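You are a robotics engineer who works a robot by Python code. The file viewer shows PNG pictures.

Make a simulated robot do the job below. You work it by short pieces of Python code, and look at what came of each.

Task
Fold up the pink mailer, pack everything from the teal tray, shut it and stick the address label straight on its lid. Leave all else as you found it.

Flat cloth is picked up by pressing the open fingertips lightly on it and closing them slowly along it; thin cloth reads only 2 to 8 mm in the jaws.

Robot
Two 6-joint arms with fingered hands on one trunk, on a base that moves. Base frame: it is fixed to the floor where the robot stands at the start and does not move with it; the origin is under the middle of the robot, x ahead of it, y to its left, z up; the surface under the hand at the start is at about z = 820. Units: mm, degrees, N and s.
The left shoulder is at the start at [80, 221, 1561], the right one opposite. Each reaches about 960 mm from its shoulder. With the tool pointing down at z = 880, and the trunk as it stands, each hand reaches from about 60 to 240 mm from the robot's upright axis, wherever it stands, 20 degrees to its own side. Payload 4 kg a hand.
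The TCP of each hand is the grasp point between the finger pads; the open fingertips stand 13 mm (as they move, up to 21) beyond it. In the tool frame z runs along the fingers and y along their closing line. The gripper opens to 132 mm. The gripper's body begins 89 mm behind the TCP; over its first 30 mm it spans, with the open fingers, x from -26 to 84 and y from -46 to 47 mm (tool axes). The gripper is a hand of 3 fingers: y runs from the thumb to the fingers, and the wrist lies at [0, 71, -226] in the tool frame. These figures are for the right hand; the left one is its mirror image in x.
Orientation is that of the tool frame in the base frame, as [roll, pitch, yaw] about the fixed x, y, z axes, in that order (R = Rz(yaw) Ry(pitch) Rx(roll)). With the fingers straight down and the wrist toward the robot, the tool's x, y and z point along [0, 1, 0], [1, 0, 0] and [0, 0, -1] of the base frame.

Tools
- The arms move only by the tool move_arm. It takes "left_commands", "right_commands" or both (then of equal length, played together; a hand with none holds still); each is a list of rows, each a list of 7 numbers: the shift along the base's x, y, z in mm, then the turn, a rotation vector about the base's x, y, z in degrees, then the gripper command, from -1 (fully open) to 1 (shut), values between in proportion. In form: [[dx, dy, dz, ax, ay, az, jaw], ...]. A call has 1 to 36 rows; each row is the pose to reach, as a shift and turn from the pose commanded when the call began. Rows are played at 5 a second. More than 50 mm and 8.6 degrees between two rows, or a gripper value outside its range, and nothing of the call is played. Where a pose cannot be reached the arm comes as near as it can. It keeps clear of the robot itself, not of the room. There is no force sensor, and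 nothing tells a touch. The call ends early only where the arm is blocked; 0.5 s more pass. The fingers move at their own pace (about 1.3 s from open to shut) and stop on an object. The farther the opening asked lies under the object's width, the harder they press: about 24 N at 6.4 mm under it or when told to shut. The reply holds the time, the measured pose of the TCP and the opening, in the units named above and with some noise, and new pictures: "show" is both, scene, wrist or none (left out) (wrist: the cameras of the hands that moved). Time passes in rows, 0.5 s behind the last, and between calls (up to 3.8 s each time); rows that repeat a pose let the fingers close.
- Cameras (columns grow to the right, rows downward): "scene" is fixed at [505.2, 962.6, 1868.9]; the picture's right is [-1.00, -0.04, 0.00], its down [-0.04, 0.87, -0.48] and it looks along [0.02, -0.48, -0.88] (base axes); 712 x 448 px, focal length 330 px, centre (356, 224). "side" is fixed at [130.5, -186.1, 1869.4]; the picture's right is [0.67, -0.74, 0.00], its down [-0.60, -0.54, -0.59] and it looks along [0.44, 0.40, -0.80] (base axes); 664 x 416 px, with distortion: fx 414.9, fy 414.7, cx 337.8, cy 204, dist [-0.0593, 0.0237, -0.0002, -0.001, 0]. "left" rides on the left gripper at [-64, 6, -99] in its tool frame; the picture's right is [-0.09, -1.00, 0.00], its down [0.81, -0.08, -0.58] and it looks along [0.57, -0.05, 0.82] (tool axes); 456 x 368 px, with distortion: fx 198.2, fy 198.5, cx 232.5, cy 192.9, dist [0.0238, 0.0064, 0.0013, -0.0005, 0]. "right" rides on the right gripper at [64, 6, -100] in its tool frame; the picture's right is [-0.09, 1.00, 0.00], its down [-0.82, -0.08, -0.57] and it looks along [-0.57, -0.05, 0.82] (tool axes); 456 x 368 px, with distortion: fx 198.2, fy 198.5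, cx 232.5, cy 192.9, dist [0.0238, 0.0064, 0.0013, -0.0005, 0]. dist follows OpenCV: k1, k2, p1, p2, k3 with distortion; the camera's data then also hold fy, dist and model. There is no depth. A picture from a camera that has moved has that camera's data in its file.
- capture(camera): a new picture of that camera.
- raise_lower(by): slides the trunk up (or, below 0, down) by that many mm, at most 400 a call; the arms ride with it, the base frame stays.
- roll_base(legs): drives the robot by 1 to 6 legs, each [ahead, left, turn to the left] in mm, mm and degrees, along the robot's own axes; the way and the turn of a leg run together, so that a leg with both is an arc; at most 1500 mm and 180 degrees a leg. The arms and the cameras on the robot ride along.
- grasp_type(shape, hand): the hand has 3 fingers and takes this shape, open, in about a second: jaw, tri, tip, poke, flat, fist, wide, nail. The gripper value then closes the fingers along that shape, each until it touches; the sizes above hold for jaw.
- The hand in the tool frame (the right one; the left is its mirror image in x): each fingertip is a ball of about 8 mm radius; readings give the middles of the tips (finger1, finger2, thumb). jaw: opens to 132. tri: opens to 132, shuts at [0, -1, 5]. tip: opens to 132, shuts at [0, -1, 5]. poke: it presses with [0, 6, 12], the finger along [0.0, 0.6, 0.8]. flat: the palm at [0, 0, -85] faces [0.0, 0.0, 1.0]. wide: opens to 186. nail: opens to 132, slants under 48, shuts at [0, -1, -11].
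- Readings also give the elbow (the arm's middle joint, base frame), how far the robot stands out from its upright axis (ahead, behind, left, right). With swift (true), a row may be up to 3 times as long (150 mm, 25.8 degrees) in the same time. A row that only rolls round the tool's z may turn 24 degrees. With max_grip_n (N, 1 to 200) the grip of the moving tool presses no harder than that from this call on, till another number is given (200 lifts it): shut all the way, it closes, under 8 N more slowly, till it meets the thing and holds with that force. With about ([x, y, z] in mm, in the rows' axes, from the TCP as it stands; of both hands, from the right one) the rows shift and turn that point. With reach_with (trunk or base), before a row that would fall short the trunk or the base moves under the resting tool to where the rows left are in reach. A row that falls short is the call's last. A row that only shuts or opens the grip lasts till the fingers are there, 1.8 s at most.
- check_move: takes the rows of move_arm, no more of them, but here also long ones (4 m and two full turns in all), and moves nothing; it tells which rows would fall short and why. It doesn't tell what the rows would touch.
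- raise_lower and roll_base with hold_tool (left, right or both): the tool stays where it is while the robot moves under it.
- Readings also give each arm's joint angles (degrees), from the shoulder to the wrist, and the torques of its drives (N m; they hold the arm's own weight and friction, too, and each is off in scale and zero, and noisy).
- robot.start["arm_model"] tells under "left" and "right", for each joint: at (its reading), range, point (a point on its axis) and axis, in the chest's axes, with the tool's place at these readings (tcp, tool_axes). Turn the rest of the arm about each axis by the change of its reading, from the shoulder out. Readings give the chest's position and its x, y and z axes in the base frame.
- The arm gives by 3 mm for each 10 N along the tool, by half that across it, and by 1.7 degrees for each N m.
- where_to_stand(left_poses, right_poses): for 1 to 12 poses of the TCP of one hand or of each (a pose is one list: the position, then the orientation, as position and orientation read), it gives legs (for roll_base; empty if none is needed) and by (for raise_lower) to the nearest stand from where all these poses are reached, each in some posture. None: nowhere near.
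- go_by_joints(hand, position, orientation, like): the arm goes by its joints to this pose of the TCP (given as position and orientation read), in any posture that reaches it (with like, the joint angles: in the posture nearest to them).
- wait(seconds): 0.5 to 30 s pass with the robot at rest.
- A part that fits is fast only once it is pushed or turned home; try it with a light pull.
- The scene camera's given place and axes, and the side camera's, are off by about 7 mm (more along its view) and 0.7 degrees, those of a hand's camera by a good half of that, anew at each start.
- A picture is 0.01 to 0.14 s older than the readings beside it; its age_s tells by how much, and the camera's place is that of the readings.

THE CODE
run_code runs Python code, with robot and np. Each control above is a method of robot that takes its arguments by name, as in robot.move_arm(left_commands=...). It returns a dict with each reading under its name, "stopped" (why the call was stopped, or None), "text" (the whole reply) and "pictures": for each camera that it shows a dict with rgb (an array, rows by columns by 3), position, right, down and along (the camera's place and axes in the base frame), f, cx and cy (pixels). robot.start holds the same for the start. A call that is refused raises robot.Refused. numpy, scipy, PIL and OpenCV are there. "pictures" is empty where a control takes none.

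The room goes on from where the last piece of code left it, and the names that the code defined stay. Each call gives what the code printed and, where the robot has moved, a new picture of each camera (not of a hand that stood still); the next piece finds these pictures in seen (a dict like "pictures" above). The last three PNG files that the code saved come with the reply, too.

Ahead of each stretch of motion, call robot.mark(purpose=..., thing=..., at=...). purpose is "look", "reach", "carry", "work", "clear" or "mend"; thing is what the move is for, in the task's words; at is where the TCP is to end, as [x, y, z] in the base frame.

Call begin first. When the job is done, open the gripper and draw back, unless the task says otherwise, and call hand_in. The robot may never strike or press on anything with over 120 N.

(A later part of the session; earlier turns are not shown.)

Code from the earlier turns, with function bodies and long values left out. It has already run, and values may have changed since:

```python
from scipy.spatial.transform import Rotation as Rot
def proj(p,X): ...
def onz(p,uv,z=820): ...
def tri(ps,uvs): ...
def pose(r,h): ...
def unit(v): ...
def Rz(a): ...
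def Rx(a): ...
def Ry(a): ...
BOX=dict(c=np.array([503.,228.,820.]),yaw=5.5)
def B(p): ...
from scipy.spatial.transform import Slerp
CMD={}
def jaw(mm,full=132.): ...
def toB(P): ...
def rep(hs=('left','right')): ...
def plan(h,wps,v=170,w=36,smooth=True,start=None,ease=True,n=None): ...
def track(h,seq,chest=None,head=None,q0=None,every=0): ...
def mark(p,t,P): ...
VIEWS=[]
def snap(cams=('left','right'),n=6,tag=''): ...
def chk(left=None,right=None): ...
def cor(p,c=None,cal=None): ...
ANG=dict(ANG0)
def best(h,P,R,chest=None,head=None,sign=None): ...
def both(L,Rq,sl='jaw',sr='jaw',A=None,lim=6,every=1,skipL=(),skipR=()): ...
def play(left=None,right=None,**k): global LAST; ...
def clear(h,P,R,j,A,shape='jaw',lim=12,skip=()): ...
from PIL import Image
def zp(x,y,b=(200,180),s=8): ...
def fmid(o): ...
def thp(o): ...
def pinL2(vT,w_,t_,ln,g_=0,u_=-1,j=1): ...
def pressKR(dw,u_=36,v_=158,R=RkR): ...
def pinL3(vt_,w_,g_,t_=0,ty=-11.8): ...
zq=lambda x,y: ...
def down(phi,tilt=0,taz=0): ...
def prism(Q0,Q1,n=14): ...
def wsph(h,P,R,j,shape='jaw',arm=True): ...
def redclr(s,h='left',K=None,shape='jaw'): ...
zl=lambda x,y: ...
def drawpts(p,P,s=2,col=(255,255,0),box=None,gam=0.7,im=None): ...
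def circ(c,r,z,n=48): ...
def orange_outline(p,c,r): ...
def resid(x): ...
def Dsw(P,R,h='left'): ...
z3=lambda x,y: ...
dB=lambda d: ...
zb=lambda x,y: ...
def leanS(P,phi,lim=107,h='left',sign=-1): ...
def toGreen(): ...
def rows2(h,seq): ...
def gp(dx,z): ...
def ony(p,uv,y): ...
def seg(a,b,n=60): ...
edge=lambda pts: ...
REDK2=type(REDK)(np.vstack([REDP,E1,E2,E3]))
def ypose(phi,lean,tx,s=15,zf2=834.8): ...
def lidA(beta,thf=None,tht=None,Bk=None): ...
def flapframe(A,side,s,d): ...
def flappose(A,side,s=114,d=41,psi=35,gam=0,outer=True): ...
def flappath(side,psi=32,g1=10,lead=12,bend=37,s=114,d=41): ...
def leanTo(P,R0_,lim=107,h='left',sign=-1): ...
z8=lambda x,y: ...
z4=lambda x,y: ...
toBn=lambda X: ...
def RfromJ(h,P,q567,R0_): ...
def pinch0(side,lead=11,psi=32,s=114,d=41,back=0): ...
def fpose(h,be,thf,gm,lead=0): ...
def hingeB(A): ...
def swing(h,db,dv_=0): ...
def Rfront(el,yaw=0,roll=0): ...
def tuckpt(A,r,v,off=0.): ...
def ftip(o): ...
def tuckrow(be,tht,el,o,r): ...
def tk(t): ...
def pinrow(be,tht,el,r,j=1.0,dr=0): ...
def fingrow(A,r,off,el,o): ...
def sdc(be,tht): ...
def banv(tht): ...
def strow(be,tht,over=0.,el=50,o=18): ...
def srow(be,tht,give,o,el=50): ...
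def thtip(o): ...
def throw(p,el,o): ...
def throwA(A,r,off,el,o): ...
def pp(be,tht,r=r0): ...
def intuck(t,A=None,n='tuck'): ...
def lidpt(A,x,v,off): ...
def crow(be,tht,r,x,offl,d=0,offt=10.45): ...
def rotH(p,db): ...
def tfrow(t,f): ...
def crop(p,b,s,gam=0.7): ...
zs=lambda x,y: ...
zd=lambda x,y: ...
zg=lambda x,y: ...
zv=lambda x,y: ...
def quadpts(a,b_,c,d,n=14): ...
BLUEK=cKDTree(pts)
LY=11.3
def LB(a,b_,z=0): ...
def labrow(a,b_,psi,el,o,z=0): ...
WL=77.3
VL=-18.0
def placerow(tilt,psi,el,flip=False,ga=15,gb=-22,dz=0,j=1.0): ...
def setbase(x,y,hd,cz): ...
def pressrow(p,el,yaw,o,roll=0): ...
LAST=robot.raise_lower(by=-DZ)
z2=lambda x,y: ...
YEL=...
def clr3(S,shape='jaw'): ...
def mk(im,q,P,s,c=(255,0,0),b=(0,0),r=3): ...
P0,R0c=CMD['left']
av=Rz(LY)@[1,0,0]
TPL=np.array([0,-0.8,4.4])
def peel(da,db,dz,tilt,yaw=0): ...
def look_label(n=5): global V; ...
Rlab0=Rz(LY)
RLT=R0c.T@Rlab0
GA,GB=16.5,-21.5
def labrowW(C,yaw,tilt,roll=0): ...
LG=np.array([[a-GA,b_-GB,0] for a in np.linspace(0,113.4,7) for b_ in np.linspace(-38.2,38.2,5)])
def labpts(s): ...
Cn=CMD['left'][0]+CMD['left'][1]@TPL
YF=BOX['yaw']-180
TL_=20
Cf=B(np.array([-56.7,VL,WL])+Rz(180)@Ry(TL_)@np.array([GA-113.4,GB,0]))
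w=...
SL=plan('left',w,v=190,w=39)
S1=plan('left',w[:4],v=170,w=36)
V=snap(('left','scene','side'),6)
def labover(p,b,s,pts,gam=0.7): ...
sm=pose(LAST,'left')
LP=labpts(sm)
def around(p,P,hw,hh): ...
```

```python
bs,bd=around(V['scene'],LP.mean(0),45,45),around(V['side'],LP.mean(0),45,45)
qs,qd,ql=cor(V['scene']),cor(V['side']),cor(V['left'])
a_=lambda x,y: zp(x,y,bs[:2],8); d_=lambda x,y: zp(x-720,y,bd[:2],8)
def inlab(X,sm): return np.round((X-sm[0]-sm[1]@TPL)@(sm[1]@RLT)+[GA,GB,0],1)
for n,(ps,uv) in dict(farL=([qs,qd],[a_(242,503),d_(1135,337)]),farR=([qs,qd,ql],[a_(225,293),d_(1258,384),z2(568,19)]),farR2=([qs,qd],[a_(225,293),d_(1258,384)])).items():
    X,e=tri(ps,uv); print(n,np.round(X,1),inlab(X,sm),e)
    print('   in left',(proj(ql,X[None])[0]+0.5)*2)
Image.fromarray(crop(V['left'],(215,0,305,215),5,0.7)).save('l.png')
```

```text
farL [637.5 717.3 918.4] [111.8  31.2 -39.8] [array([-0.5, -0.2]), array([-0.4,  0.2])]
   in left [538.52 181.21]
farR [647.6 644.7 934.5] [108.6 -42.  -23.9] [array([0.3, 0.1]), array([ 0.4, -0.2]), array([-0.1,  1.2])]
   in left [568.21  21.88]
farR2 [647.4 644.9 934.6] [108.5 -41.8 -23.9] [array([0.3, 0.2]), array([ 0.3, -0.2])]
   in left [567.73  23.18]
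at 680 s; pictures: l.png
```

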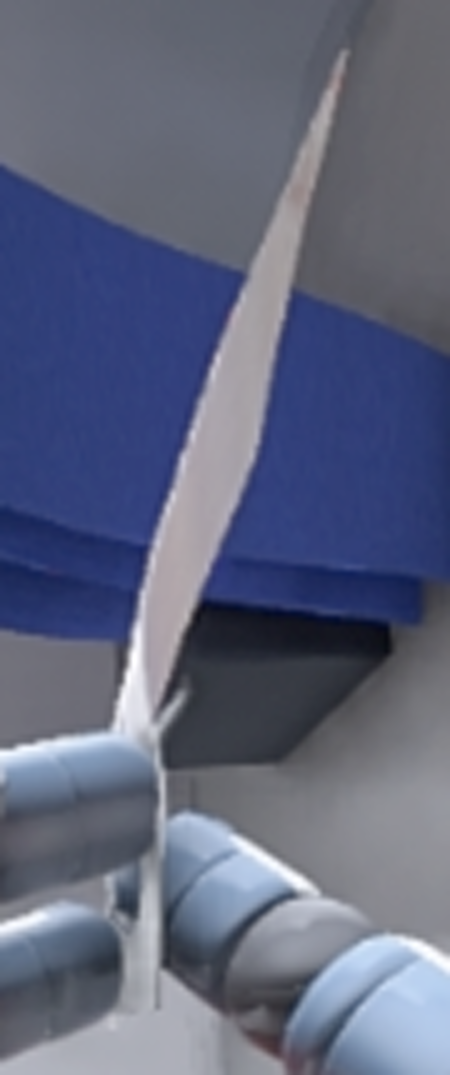

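```python
FRl,FLl=np.array([108.6,-42,-23.9]),np.array([111.8,31.2,-39.8])
eb=unit(FLl-FRl); ea=unit(np.array([1,0,0])-eb*eb[0]); M2=np.c_[ea,eb,np.cross(ea,eb)]
RLT2=RLT@M2; FARo=M2.T@((FRl+FLl)/2-[GA,GB,0]); print(FARo)
SKIP=('dL','dR','tuck','eFL','eFR','eBL','eBR','iL','iR')
def putrow(far,tilt,yaw=0,roll=0,FO=None,j=1.0):
    """far: box-frame place of the middle of the label's far edge"""
    Rl=Rz(BOX['yaw']-180+yaw)@Rx(roll)@Ry(tilt); R=Rl@RLT2.T
    C=B(far)-Rl@(FARo if FO is None else FO); return (C-R@TPL,R,j)
for tl in (8,12,16,20,24):
    s=putrow((-56.7,VL,75),tl); print(tl,np.round(toB(s[0]+s[1]@TPL)),clear('left',*s,ANG,lim=30,skip=SKIP)[:60],np.round(best('left',*s[:2])[1]))
eL=np.array([1.2,0.3,-3.6])
sP=putrow((-56.7,VL,75+24),16); sP=(sP[0]-eL,)+sP[1:]
def blendroll(s,f): 
    R=s[1]@Slerp([0,1],Rot.from_matrix([np.eye(3),RLT@RLT2.T]))(f).as_matrix(); return (s[0],R,1.0)
w2=[blendroll(labrowW((560,520,1000),LY-48,7),0.4),blendroll(labrowW((552,400,1005),LY-102,11),0.8),blendroll(labrowW((545,295,995),LY-152,14),1.0),sP]
SL=plan('left',w2,v=190,w=39); track('left',SL,every=4); clr3(SL); both(SL,None,lim=15); chk(SL)
```

```text
[ 92.65  26.47 -27.71]
8 [ 31.   8. 115.] th1/lid:-2 th0/lid:-2 th0/Bk:-1 th1/Bk:1 body/Bk:13 body/lid [  -4.   35.    0.   38.   45.  -95. -137.]
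12 [ 28.   8. 121.] th1/lid:6 th0/lid:7 th0/Bk:8 th1/Bk:9 body/lid:20 body/Bk:20 [  -4.   31.    0.   48.   45.  -96. -136.]
16 [ 25.   8. 127.] th1/lid:15 th0/lid:16 th0/Bk:18 th1/Bk:18 body/lid:28 body/B [  -4.   27.    0.   55.   44.  -96. -135.]
20 [ 21.   8. 133.] th1/lid:24 th0/lid:25 th1/Bk:27 th0/Bk:27 [  -5.   25.    0.   62.   44.  -96. -135.]
24 [ 17.   8. 138.]  [  -5.   22.    0.   68.   44.  -96. -135.]
left 0 [ -0.  -7. 107. -33. -74.  48.] m 40
left 4 [ -0. -18. 119. -20. -62.  18.] m 28
left 8 [  8. -21. 121.   8. -56. -27.] m 26
left 12 [ 15. -16. 117.  32. -68. -67.] m 30
left 16 [ 12.  -4. 105.  43. -83. -91.] m 32
left 20 [   4.   11.   87.   47.  -95. -111.] m 20
left 24 [  -4.   26.   62.   45. -100. -131.] m 15
left 25 rows, margin 14.9 max step 12.3 end [  -4.   26.   62.   45. -100. -131.]
red (143, 'f2tip') row 0; blue (201, 'f2tip') row 0; side (161, 'fore') row 16; yel (90, 'thtip') row 0; low 937.0 armarm 249
hand-hand min (112, 'f1tip', 'f1tip') row 24 of 25
check: ok
at 680 s; pictures: scene, side
```

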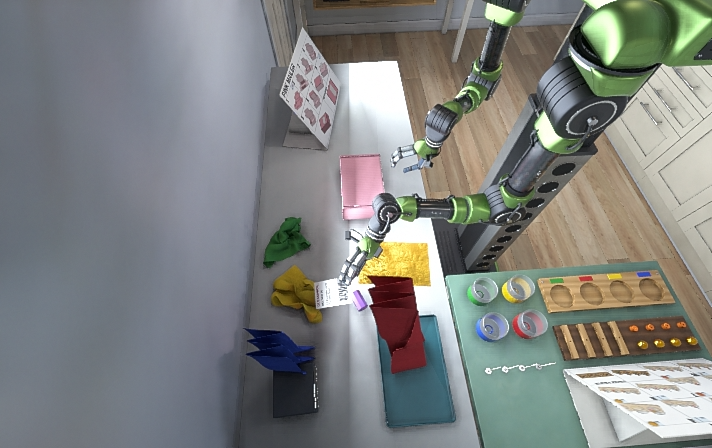

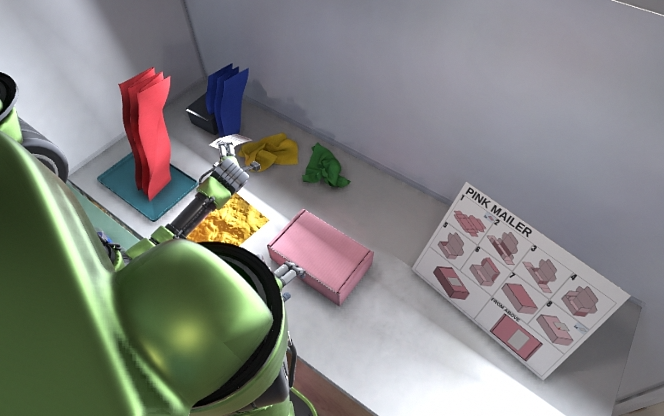

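```python
mark('carry','address label',SL[-1][0])
play(SL); rep()
V=snap(('left','right','scene','side'),8); VH=V
sm=pose(LAST,'left'); Rl=sm[1]@RLT2; Cm=sm[0]+sm[1]@TPL
FC=np.array([Cm+Rl@(FARo+[0,k*38.2,0]) for k in (-1,1)]); print([np.round(toB(x),1) for x in FC])
Image.fromarray(labover(V['left'],(0,0,456,368),2,FC,0.8)).save('l.png')
Image.fromarray(labover(V['right'],(0,0,456,368),2,FC,0.8)).save('r.png')
bs,bd=[around(V[c],B((0,0,75)),50,50) for c in ('scene','side')]
Image.fromarray(np.hstack([labover(V['scene'],bs,7,FC,1.0),labover(V['side'],bd,7,FC,1.0)])).save('c.png')
```

```text
t 685.6 stopped None chest [48.9, 200.4, 1437.9]
left tcpB [ 29.1  10.4 153.3] err [ 3.1 -1.4 -2.8] [0.1 0.3 0.1] open 0.1 jaw
   tips tool [[-11.4, 1.0, 2.7], [11.9, 2.2, 2.7], [-0.2, -10.8, 4.1]] 
   tips box [[19.0, 15.5, 150.0], [35.0, 1.2, 159.1], [30.1, 5.9, 142.7]]
   q [-4.5, 25.8, 0.0, 62.6, 44.9, -100.3, -130.8] tau [-1.86, 16.0, -1.51, 6.94, 0.72, -0.22, -0.03]
right tcpB [-138.1  -20.3  116.4] err [ 1.1 -2.3  0.7] [-0.1  0.2 -0.4] open 50.1 jaw
   tips tool [[11.5, 33.6, 4.5], [-12.8, 33.5, 5.2], [-0.2, -35.6, 5.2]] 
   tips box [[-110.7, -9.0, 136.4], [-110.5, -33.3, 135.9], [-160.2, -20.4, 88.0]]
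   q [-50.4, -21.1, 0.0, 130.2, -3.2, -106.7, 49.2] tau [-1.1, 2.23, -0.18, 7.59, -0.23, 0.12, 0.02]
[array([-55.1,  18.6, 100.3]), array([-54.9, -57.8, 100.1])]
at 686 s; pictures: scene, left, side, l.png, r.png, c.png
```

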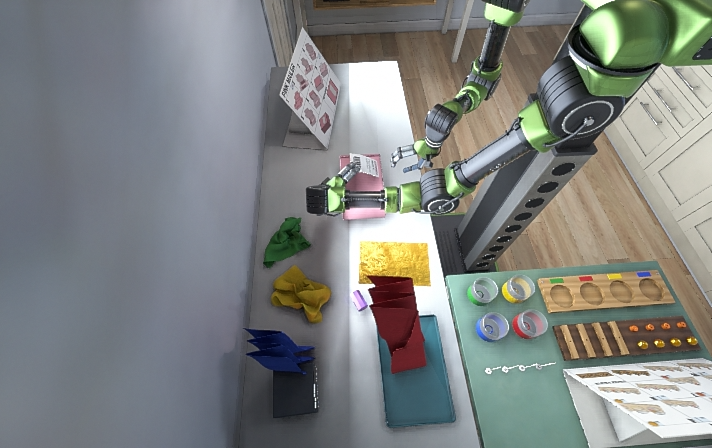

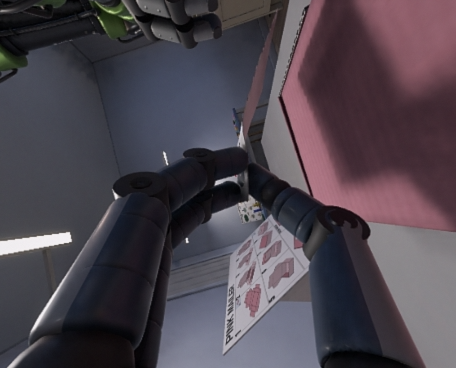

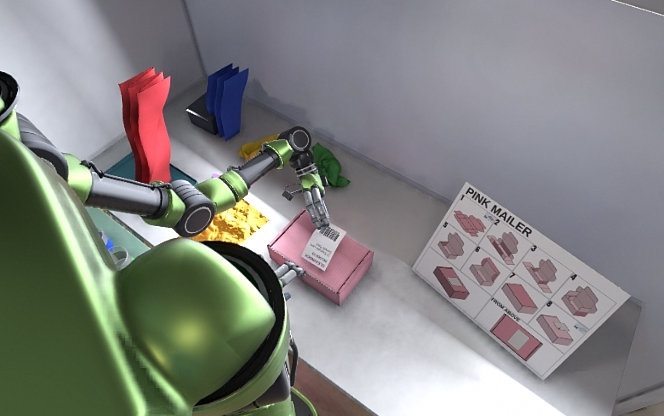

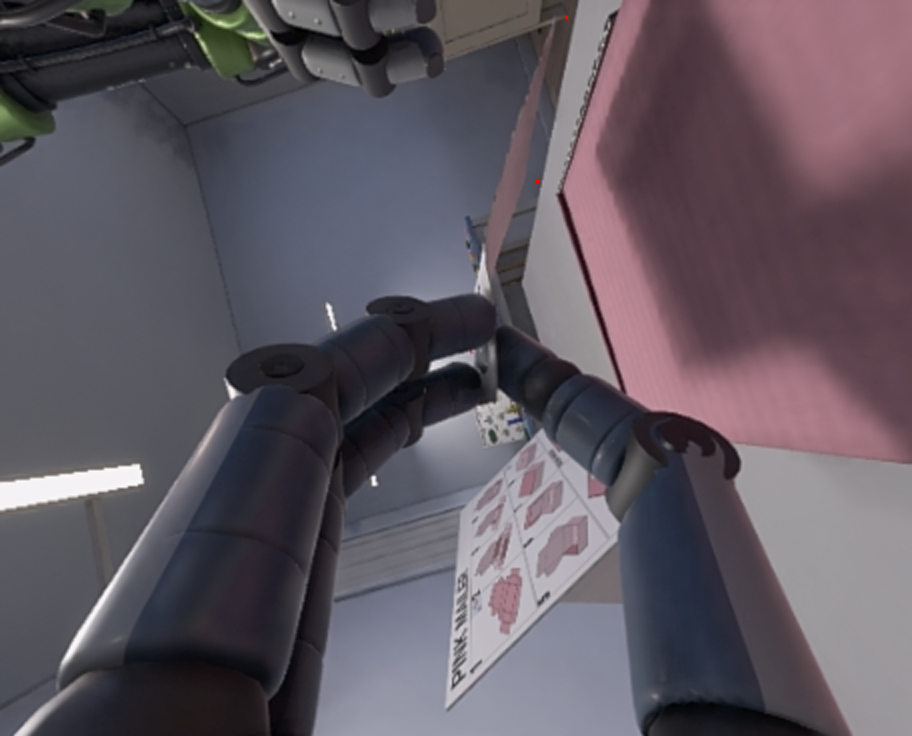

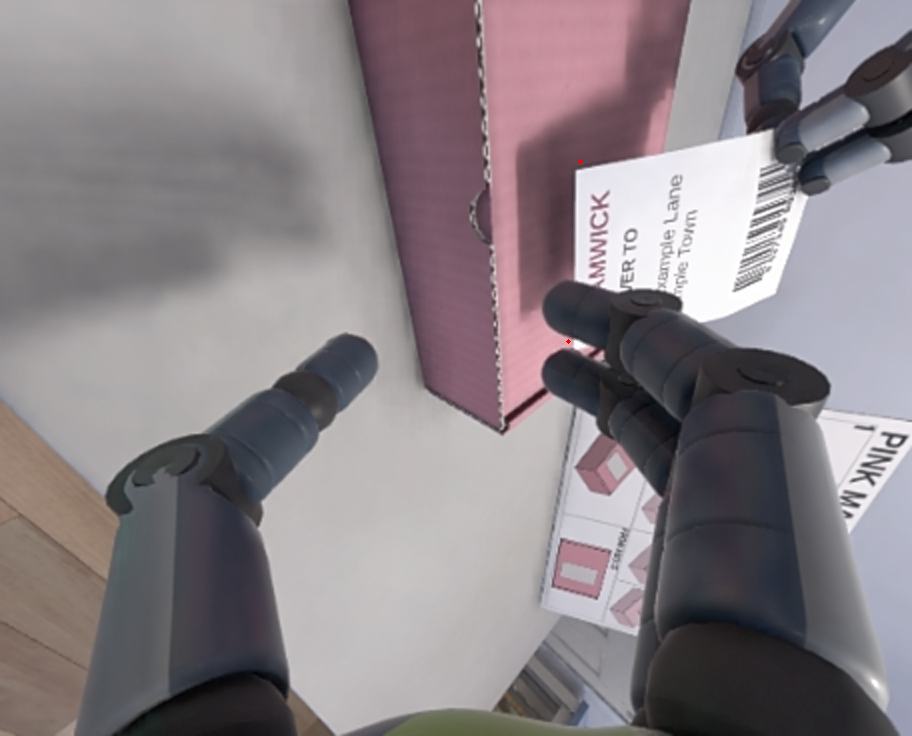

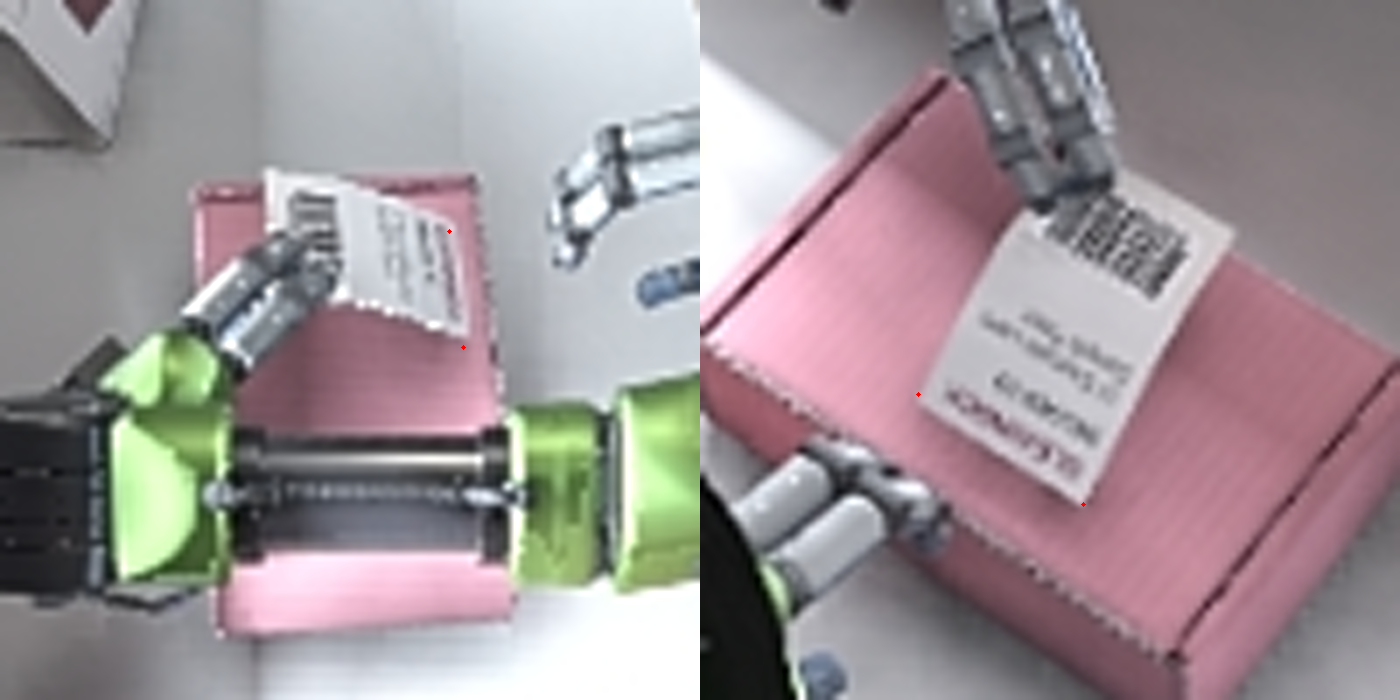

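```python
cl=[p for p in VIEWS if p['cam']=='scene']; cd=[p for p in VIEWS if p['cam']=='side']
# clean views of the box from when the left hand was at the dispenser
scC=dict(cl[-4]); scC['rgb']=np.mean([p['rgb'] for p in cl[-6:-2]],0).round().astype(np.uint8)
sdC=dict(cd[-4]); sdC['rgb']=np.mean([p['rgb'] for p in cd[-6:-2]],0).round().astype(np.uint8)
bs=(330,148,396,226); bd=(262,203,380,311)
Image.fromarray(np.hstack([crop(scC,bs,11,1.2),crop(VH['scene'],bs,11,1.2)])).save('a.png')
Image.fromarray(np.hstack([crop(sdC,bd,7,1.0),crop(VH['side'],bd,7,1.0)])).save('b.png')
Image.fromarray(crop(VH['right'],(215,50,415,230),6,0.9)).save('r.png')
```

```text
at 686 s; pictures: a.png, b.png, r.png
```

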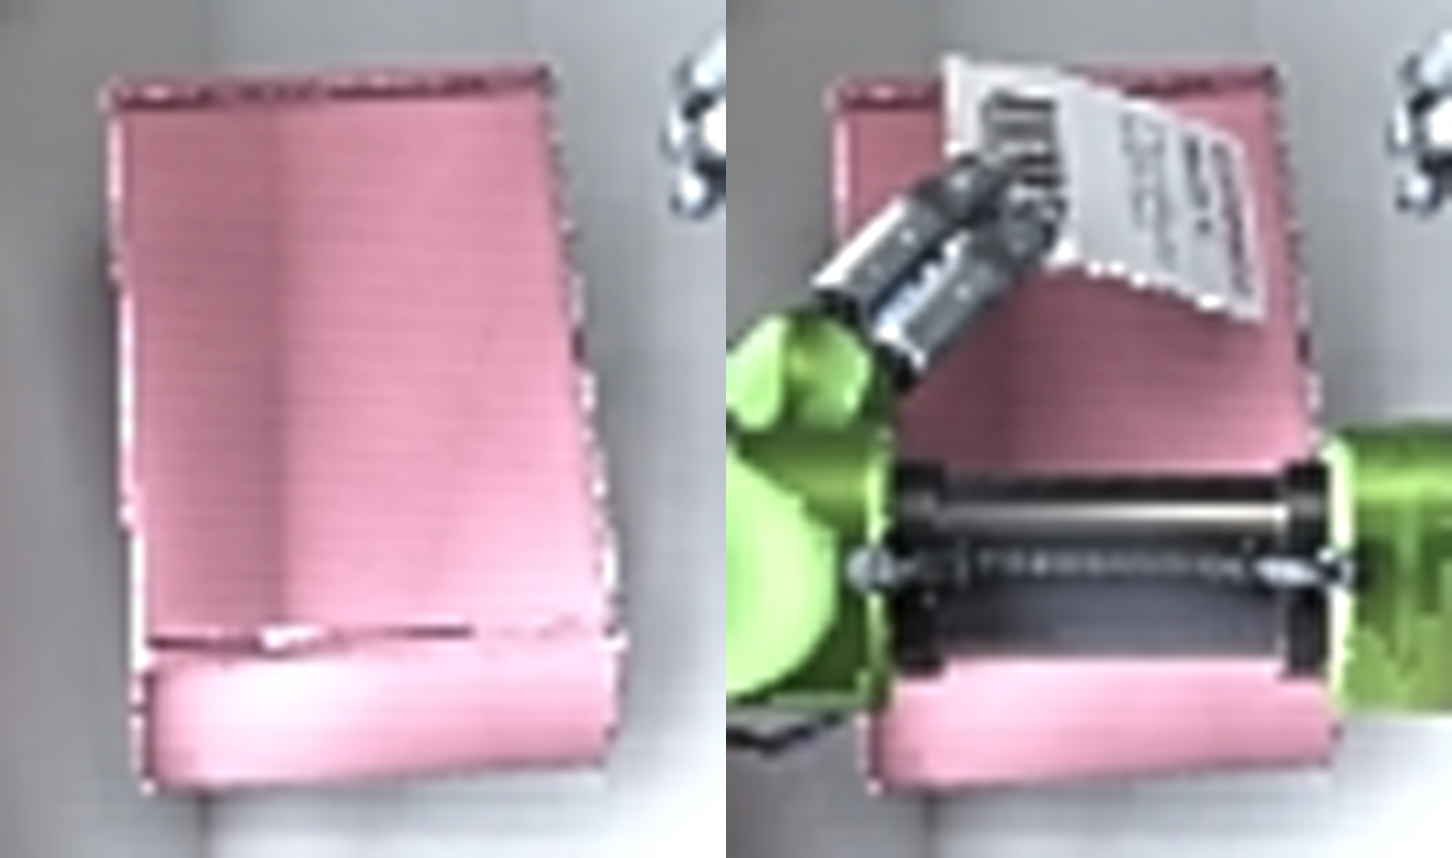

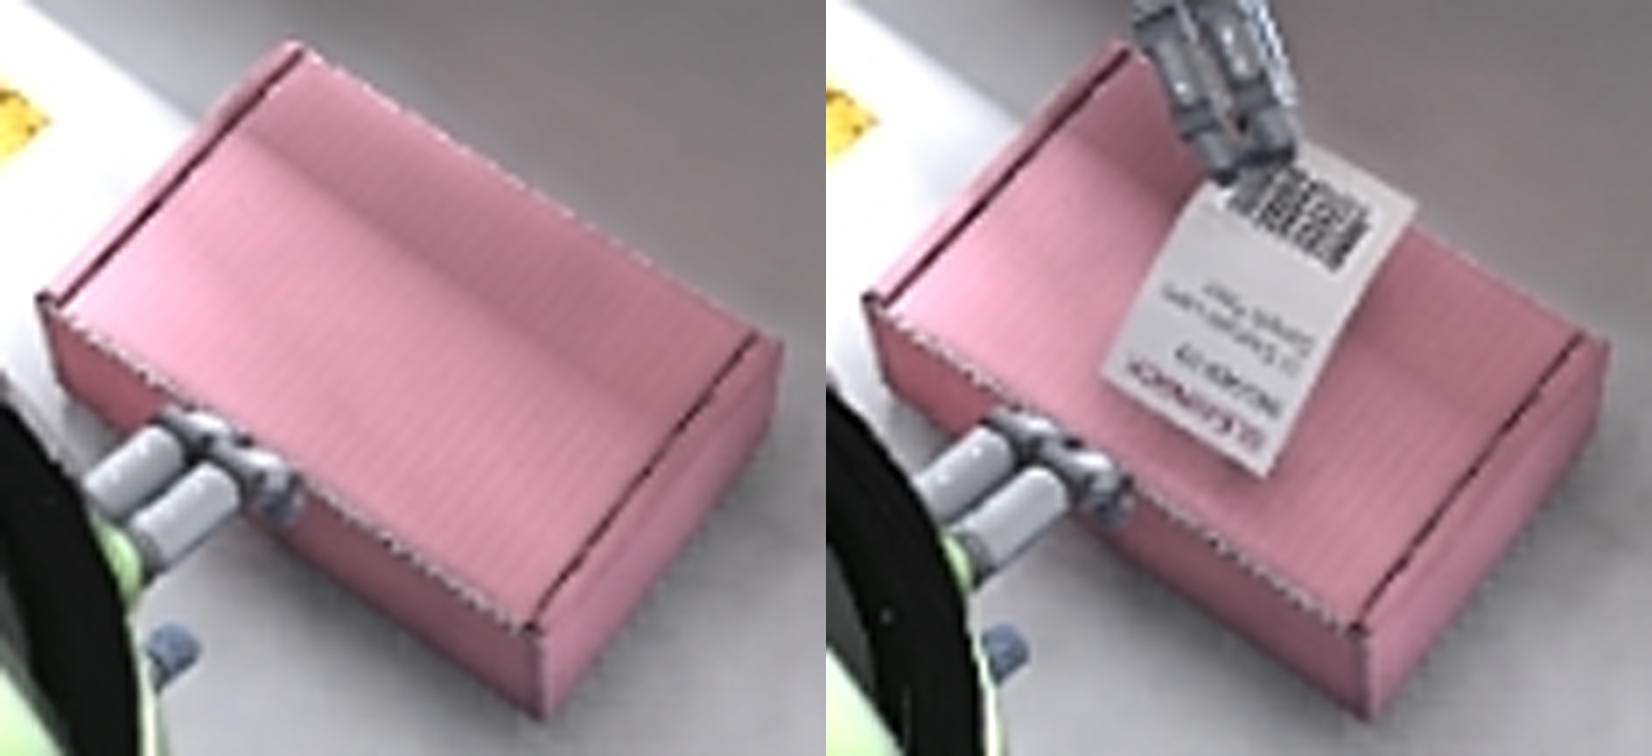

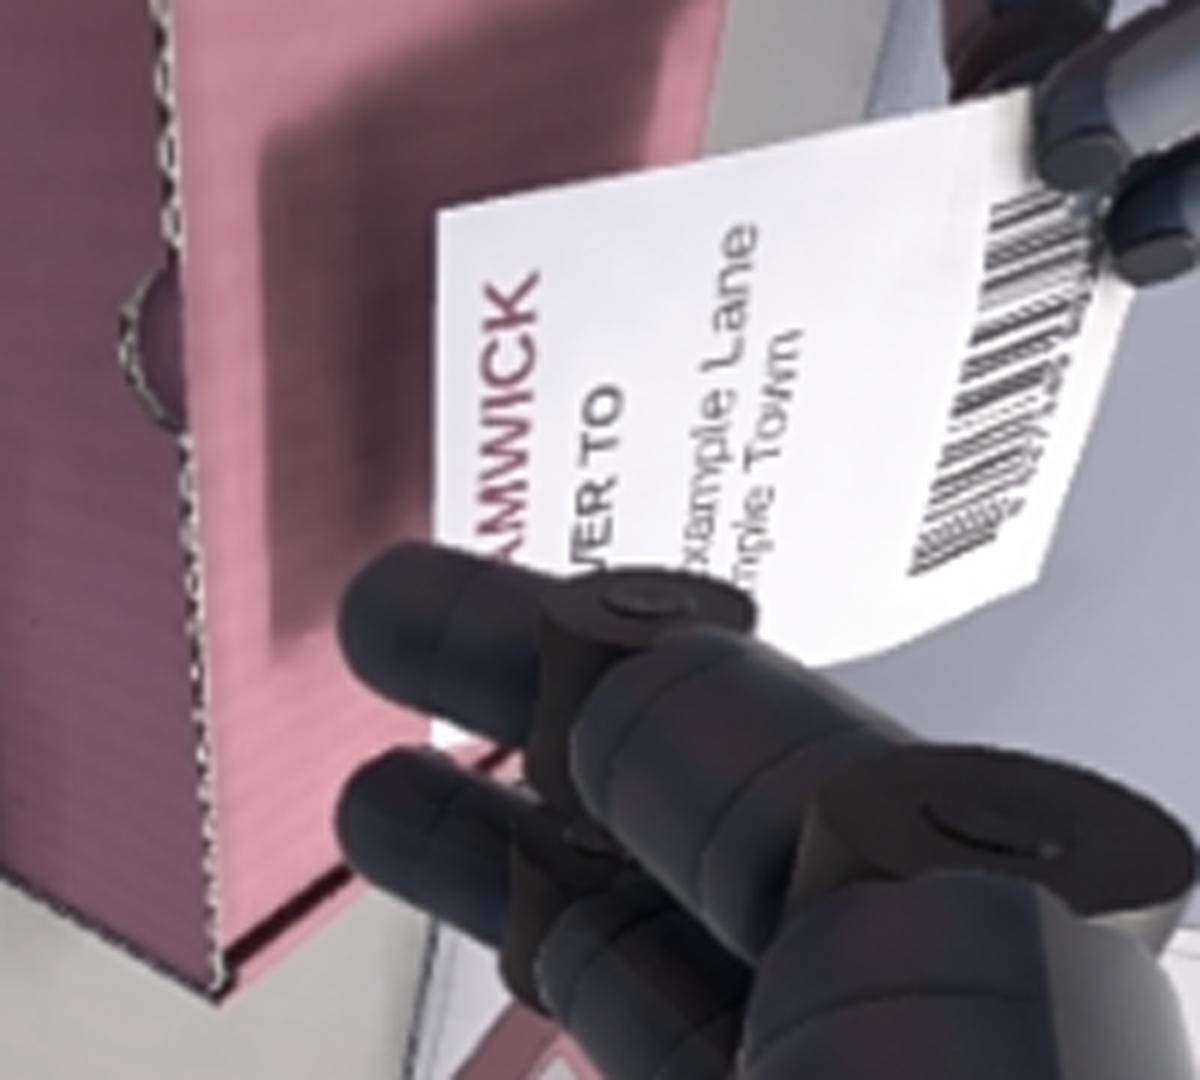

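```python
qs,qd,qr,ql=[cor(VH[c]) for c in ('scene','side','right','left')]
s_=lambda x,y: zp(x,y,bs[:2],11); d_=lambda x,y: zp(x,y,bd[:2],7); r_=lambda x,y: zp(x,y,(215,50),6)
R_={}
for n,(ps,uv) in dict(
  labFrontLeft=([qs,qd,qr],[s_(1264-726,322),d_(1102-826,378),r_(437,211)]),
  labFrontRight=([qs,qd,qr],[s_(1238-726,133),d_(1268-826,477),r_(431,748)]),
  labBackRight=([qs,qd,qr],[s_(945-726,57),d_(1417-826,203),r_(1038,578)]),
  lidFR=([qs,qd,qr],[s_(543,90),d_(527,622),r_(222,965)]),
  lidFL=([qs,qd],[s_(612,622),d_(58,307)]),
  lidBR=([qs,qd],[s_(112,110),d_(755,330)]),
  lidBL=([qs,qd],[s_(138,638),d_(305,48)])).items():
    X,e=tri(ps,uv); R_[n]=toB(X); print(n,np.round(toB(X),1),np.round(np.ravel(e),1))
d=R_['labFrontLeft']-R_['labFrontRight']; print('far edge',np.linalg.norm(d),'yaw',np.degrees(np.arctan2(-d[0],d[1])),'roll',np.degrees(np.arctan2(d[2],d[1])))
for a,b_ in (('lidFL','lidFR'),('lidBL','lidBR')):
    d=R_[a]-R_[b_]; print(a,np.degrees(np.arctan2(-d[0],d[1])))
for a,b_ in (('lidBL','lidFL'),('lidBR','lidFR'),('labBackRight','labFrontRight')):
    d=R_[a]-R_[b_]; print(a,np.degrees(np.arctan2(d[1],d[0])),np.linalg.norm(d))
print('lid centre',np.mean([R_[k] for k in R_ if k[:3]=='lid'],0))
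print('front edge in right cam',[np.round(toB(x),1) for x in onz(qr,[r_(175,0),r_(222,965)],822+74.5)])
```

```text
labFrontLeft [-58.5  14.8 101.3] [ 0.1  0.3 -0.  -0.2  0.4  1.9]
labFrontRight [-56.4 -61.1 105.2] [0.1 0.4 0.1 0.1 0.9 0.9]
labBackRight [ 41.5 -55.  158.3] [-0.   0.1  0.   0.1  0.3  0.1]
lidFR [ -73.2 -110.3   72.6] [ 0.  -0.3 -0.1  0.6  0.7 -1.5]
lidFL [-74.1 112.9  73.9] [-0.1 -0.  -0.1  0. ]
lidBR [  77.6 -108.7   72.8] [ 0.1  0.   0.1 -0.1]
lidBL [ 76.9 111.9  76.7] [ 0.   0.   0.1 -0. ]
far edge 76.01218106703008 yaw 1.578450912144987 roll -2.962088679484049
lidFL 0.25037612104414564
lidBL 0.19284468309034417
lidBL -0.38436397283493334 151.04300156828393
lidBR 0.6102546351519539 150.78783561181837
labBackRight 3.564109052821549 111.53603857536366
lid centre [ 1.79  1.44 74.01]
front edge in right cam [array([-75.5,  40. ,  74.5]), array([ -76.5, -109.3,   74.5])]
at 686 s; pictures: none, as the robot has not moved
```

```python
BOX['c']=B((1.8,1.4,0)); BOX['yaw']+=0.2
FARm=B(((R_['labFrontLeft']+R_['labFrontRight'])/2-[1.8,1.4,0])@Rz(0.2))   # world
print(np.round(toB(FARm),1))
P0,Rc0=CMD['left']; farT=Rc0.T@(FARm-P0)          # far edge in the commanded tool frame
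Rcor=Rz(BOX['yaw'])@Rz(-1.5)@Rx(3.0)@Rz(-BOX['yaw']); RA=Rcor@Rc0
VL=-18.3; WL=74.3
PA=B((-56.8,VL,WL+6))-RA@farT
S1=plan('left',[(PA,RA,1.0)],v=40,w=10); both(S1,None,lim=25,skipL=SKIP)
mark('carry','address label: square it over the lid',PA)
play(S1); rep(('left',))
V=snap(('left','right','scene','side'),8); VH=V
FC=np.array([B((-56.8,VL+k*38.1,WL+6)) for k in (-1,1)])
Image.fromarray(labover(VH['scene'],bs,11,FC,1.2)).save('a.png')
Image.fromarray(labover(VH['side'],bd,7,FC,1.0)).save('b.png')
Image.fromarray(labover(VH['right'],(215,50,415,230),6,FC,0.9)).save('r.png')
```

```text
[-59.4 -24.3 103.3]
hand-hand min (112, 'f1tip', 'f1tip') row 0 of 4
  left 3 th1/lid:23 th0/lid:25
t 686.9 stopped None chest [48.6, 200.7, 1437.9]
left tcpB [ 29.6  10.4 129.6] err [ 2.  -0.9 -5.2] [0.1 0.3 0.1] open 0.1 jaw
   tips tool [[-11.4, 1.0, 2.7], [11.9, 2.2, 2.7], [-0.2, -10.8, 4.1]] 
   tips box [[19.7, 16.0, 126.6], [35.2, 0.8, 134.9], [30.4, 6.5, 118.8]]
   q [-5.3, 28.0, 0.0, 56.9, 41.5, -98.4, -133.4] tau [-1.57, 17.5, -1.37, 6.4, 0.64, -0.18, -0.1]
at 687 s; pictures: scene, left, side, a.png, b.png, r.png
```

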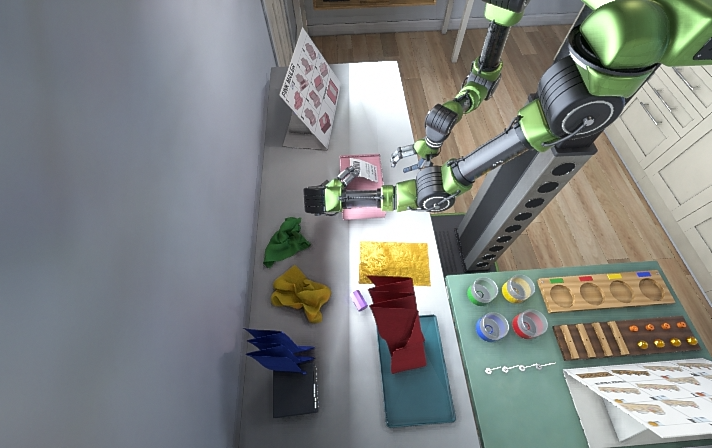

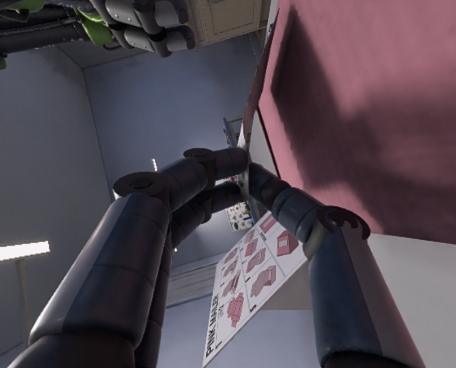

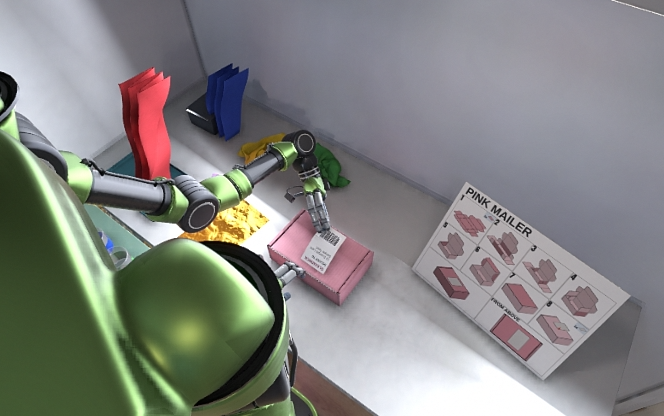

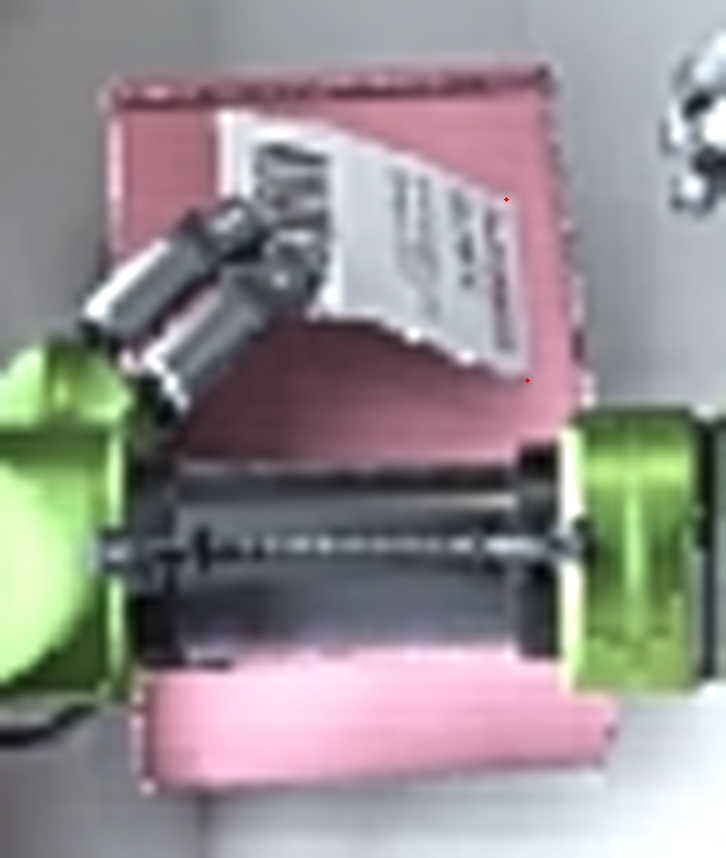

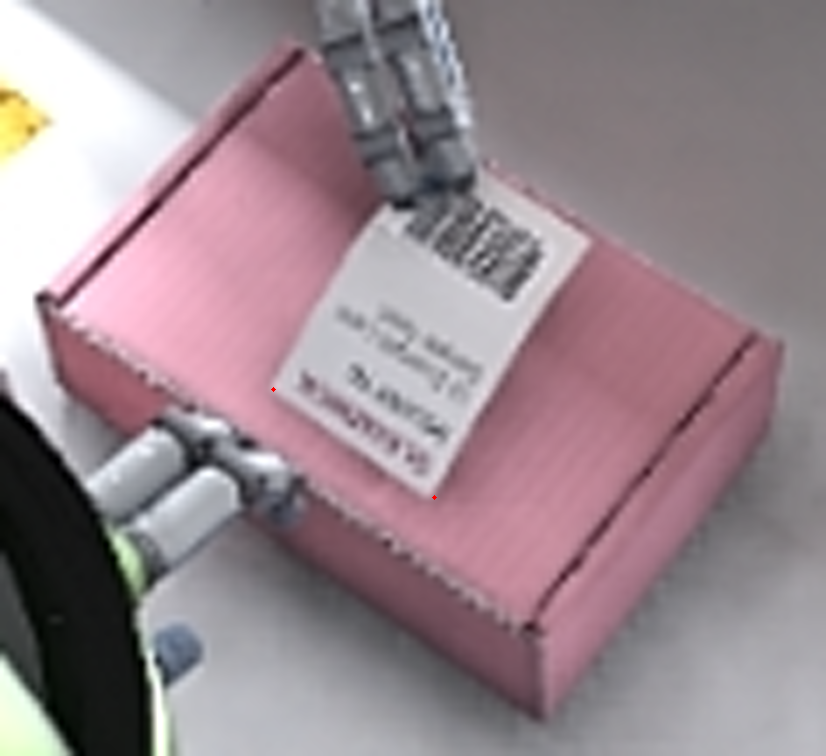

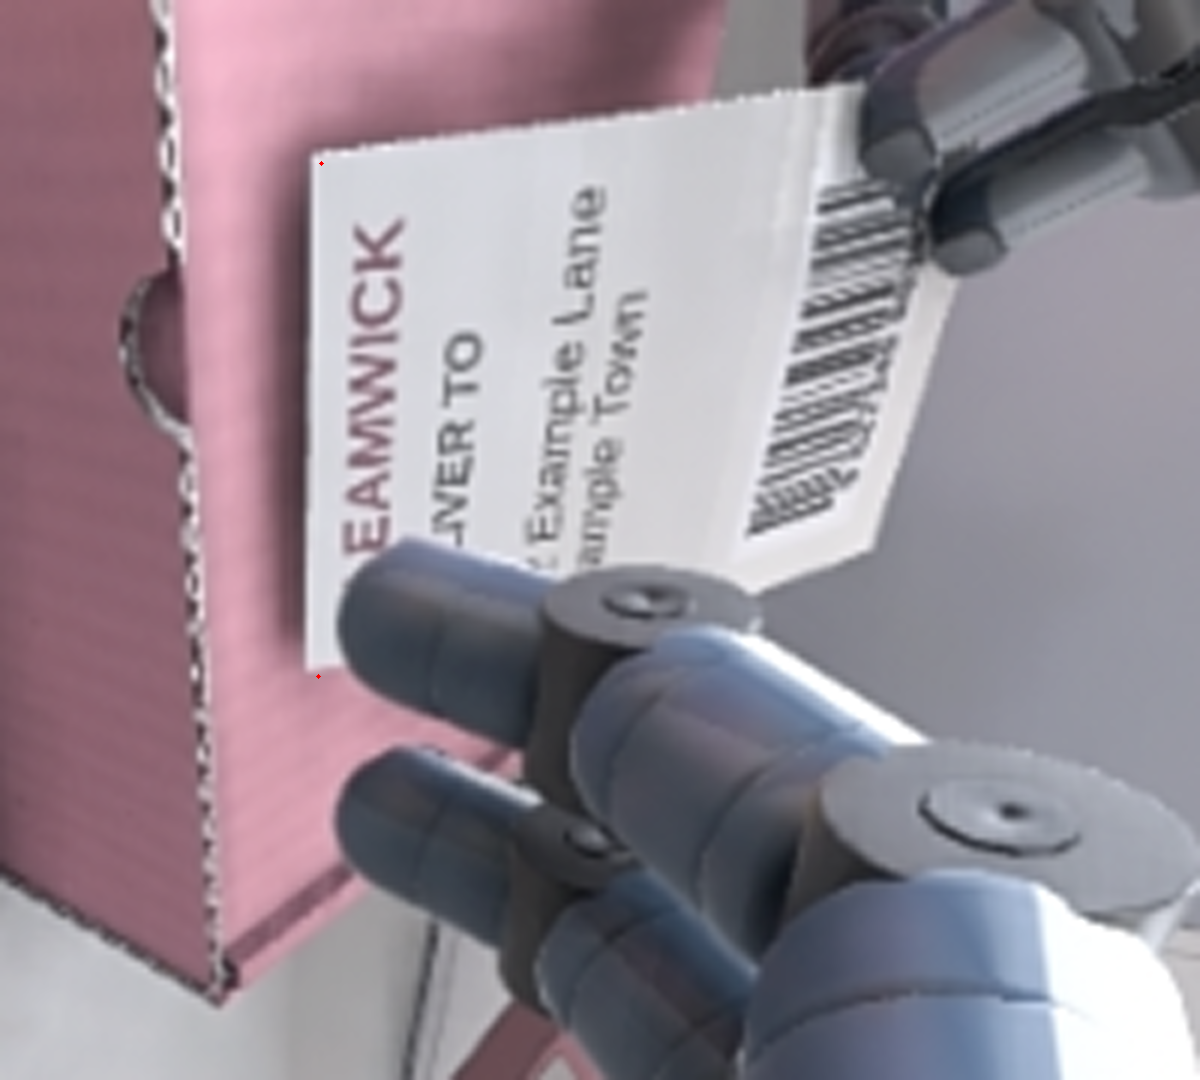

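```python
P0,Rc0=CMD['left']; eL=pose(LAST,'left')[0]-P0; tpp=np.array([0,-4.6,3.4]); Cc=P0+Rc0@tpp
def lrow(du,dw,dt,j=1.0,dv_=0):
    R=Rz(BOX['yaw'])@Ry(-dt)@Rz(-BOX['yaw'])@Rc0; return (Cc+dB([du,dv_,dw])-R@tpp,R,j)
SL=plan('left',[lrow(1.2,-3.5,0,dv_=-0.5),lrow(3.5,-9,3,dv_=-0.5),lrow(5.8,-16,7,dv_=-0.5)],v=16,w=8)
AL=lidA(-1,87.5,90)
e=SL[-1]; print(clear('left',e[0]+eL+Rc0@[0,-3,0],*e[1:],ANG,lim=15,skip=SKIP))
eR=dB([1.0,-1.2,1.0])
def rrow(u,v,w_,el=50,o=50,yaw=0):
    s=pressrow((u,v,w_),el,yaw,o); return (s[0]-eR,s[1],s[2])
SR=plan('right',[rrow(-75,VL,122,48),rrow(-50,VL,101,50)],v=70,w=20)
both(SL,SR,lim=8,skipL=SKIP,skipR=SKIP); track('right',SR); track('right',[rrow(-46,VL,79)])
if chk(SL,SR):
    mark('carry','address label: lay its far end on the lid',SL[-1][0])
    play(SL,SR); rep()
    V=snap(('left','right','scene','side'),6)
    FC=np.array([B((-56.8,VL+k*38.1,WL)) for k in (-1,1)])
    Image.fromarray(labover(V['left'],(150,0,400,260),4,FC,0.6)).save('l.png')
    Image.fromarray(labover(V['side'],bd,7,FC,1.0)).save('b.png')
    Image.fromarray(labover(V['right'],(150,0,450,260),4,FC,0.9)).save('r.png')
```

```text
th1/lid:5 th1/Bk:5 th0/lid:9 th0/Bk:10 th2/lid:14
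hand-hand min (59, 'f1tip', 'f1tip') row 6 of 7
right 7 rows, margin 7.9 max step 2.2 end [ -39.  -13.  119.    0. -106.   39.]
right 1 rows, margin 12.4 max step 15.3 end [ -39.  -12.  115.    0. -103.   38.]
check: ok
t 689.3 stopped None chest [48.7, 200.9, 1437.9]
left tcpB [ 34.8  11.9 115.9] err [ 2.  1. -3.] [ 0.1 -0.1 -0.1] open 0.1 jaw
   tips tool [[-11.4, 1.0, 2.7], [11.6, 3.0, 1.9], [-0.2, -10.8, 4.1]] 
   tips box [[25.4, 17.5, 111.6], [39.6, 3.1, 122.7], [37.0, 7.9, 105.3]]
   q [-5.3, 26.3, 0.0, 59.7, 40.3, -93.6, -137.7] tau [-1.51, 17.14, -1.43, 6.49, 0.77, -0.16, -0.06]
right tcpB [-78.6 -19.3  81.9] err [ 0.9 -2.2 -0.7] [ 0.1  0.1 -0.4] open 50.1 jaw
   tips tool [[11.5, 33.6, 4.5], [-12.8, 33.5, 5.2], [-0.2, -35.6, 5.2]] 
   tips box [[-49.9, -8.0, 100.0], [-49.7, -32.3, 99.4], [-102.6, -19.3, 55.1]]
   q [-39.1, -13.0, 0.0, 119.3, 0.1, -106.2, 38.9] tau [0.02, 5.45, 0.66, 7.61, -0.22, 0.17, -0.05]
at 689 s; pictures: scene, right, left, side, l.png, b.png, r.png
```

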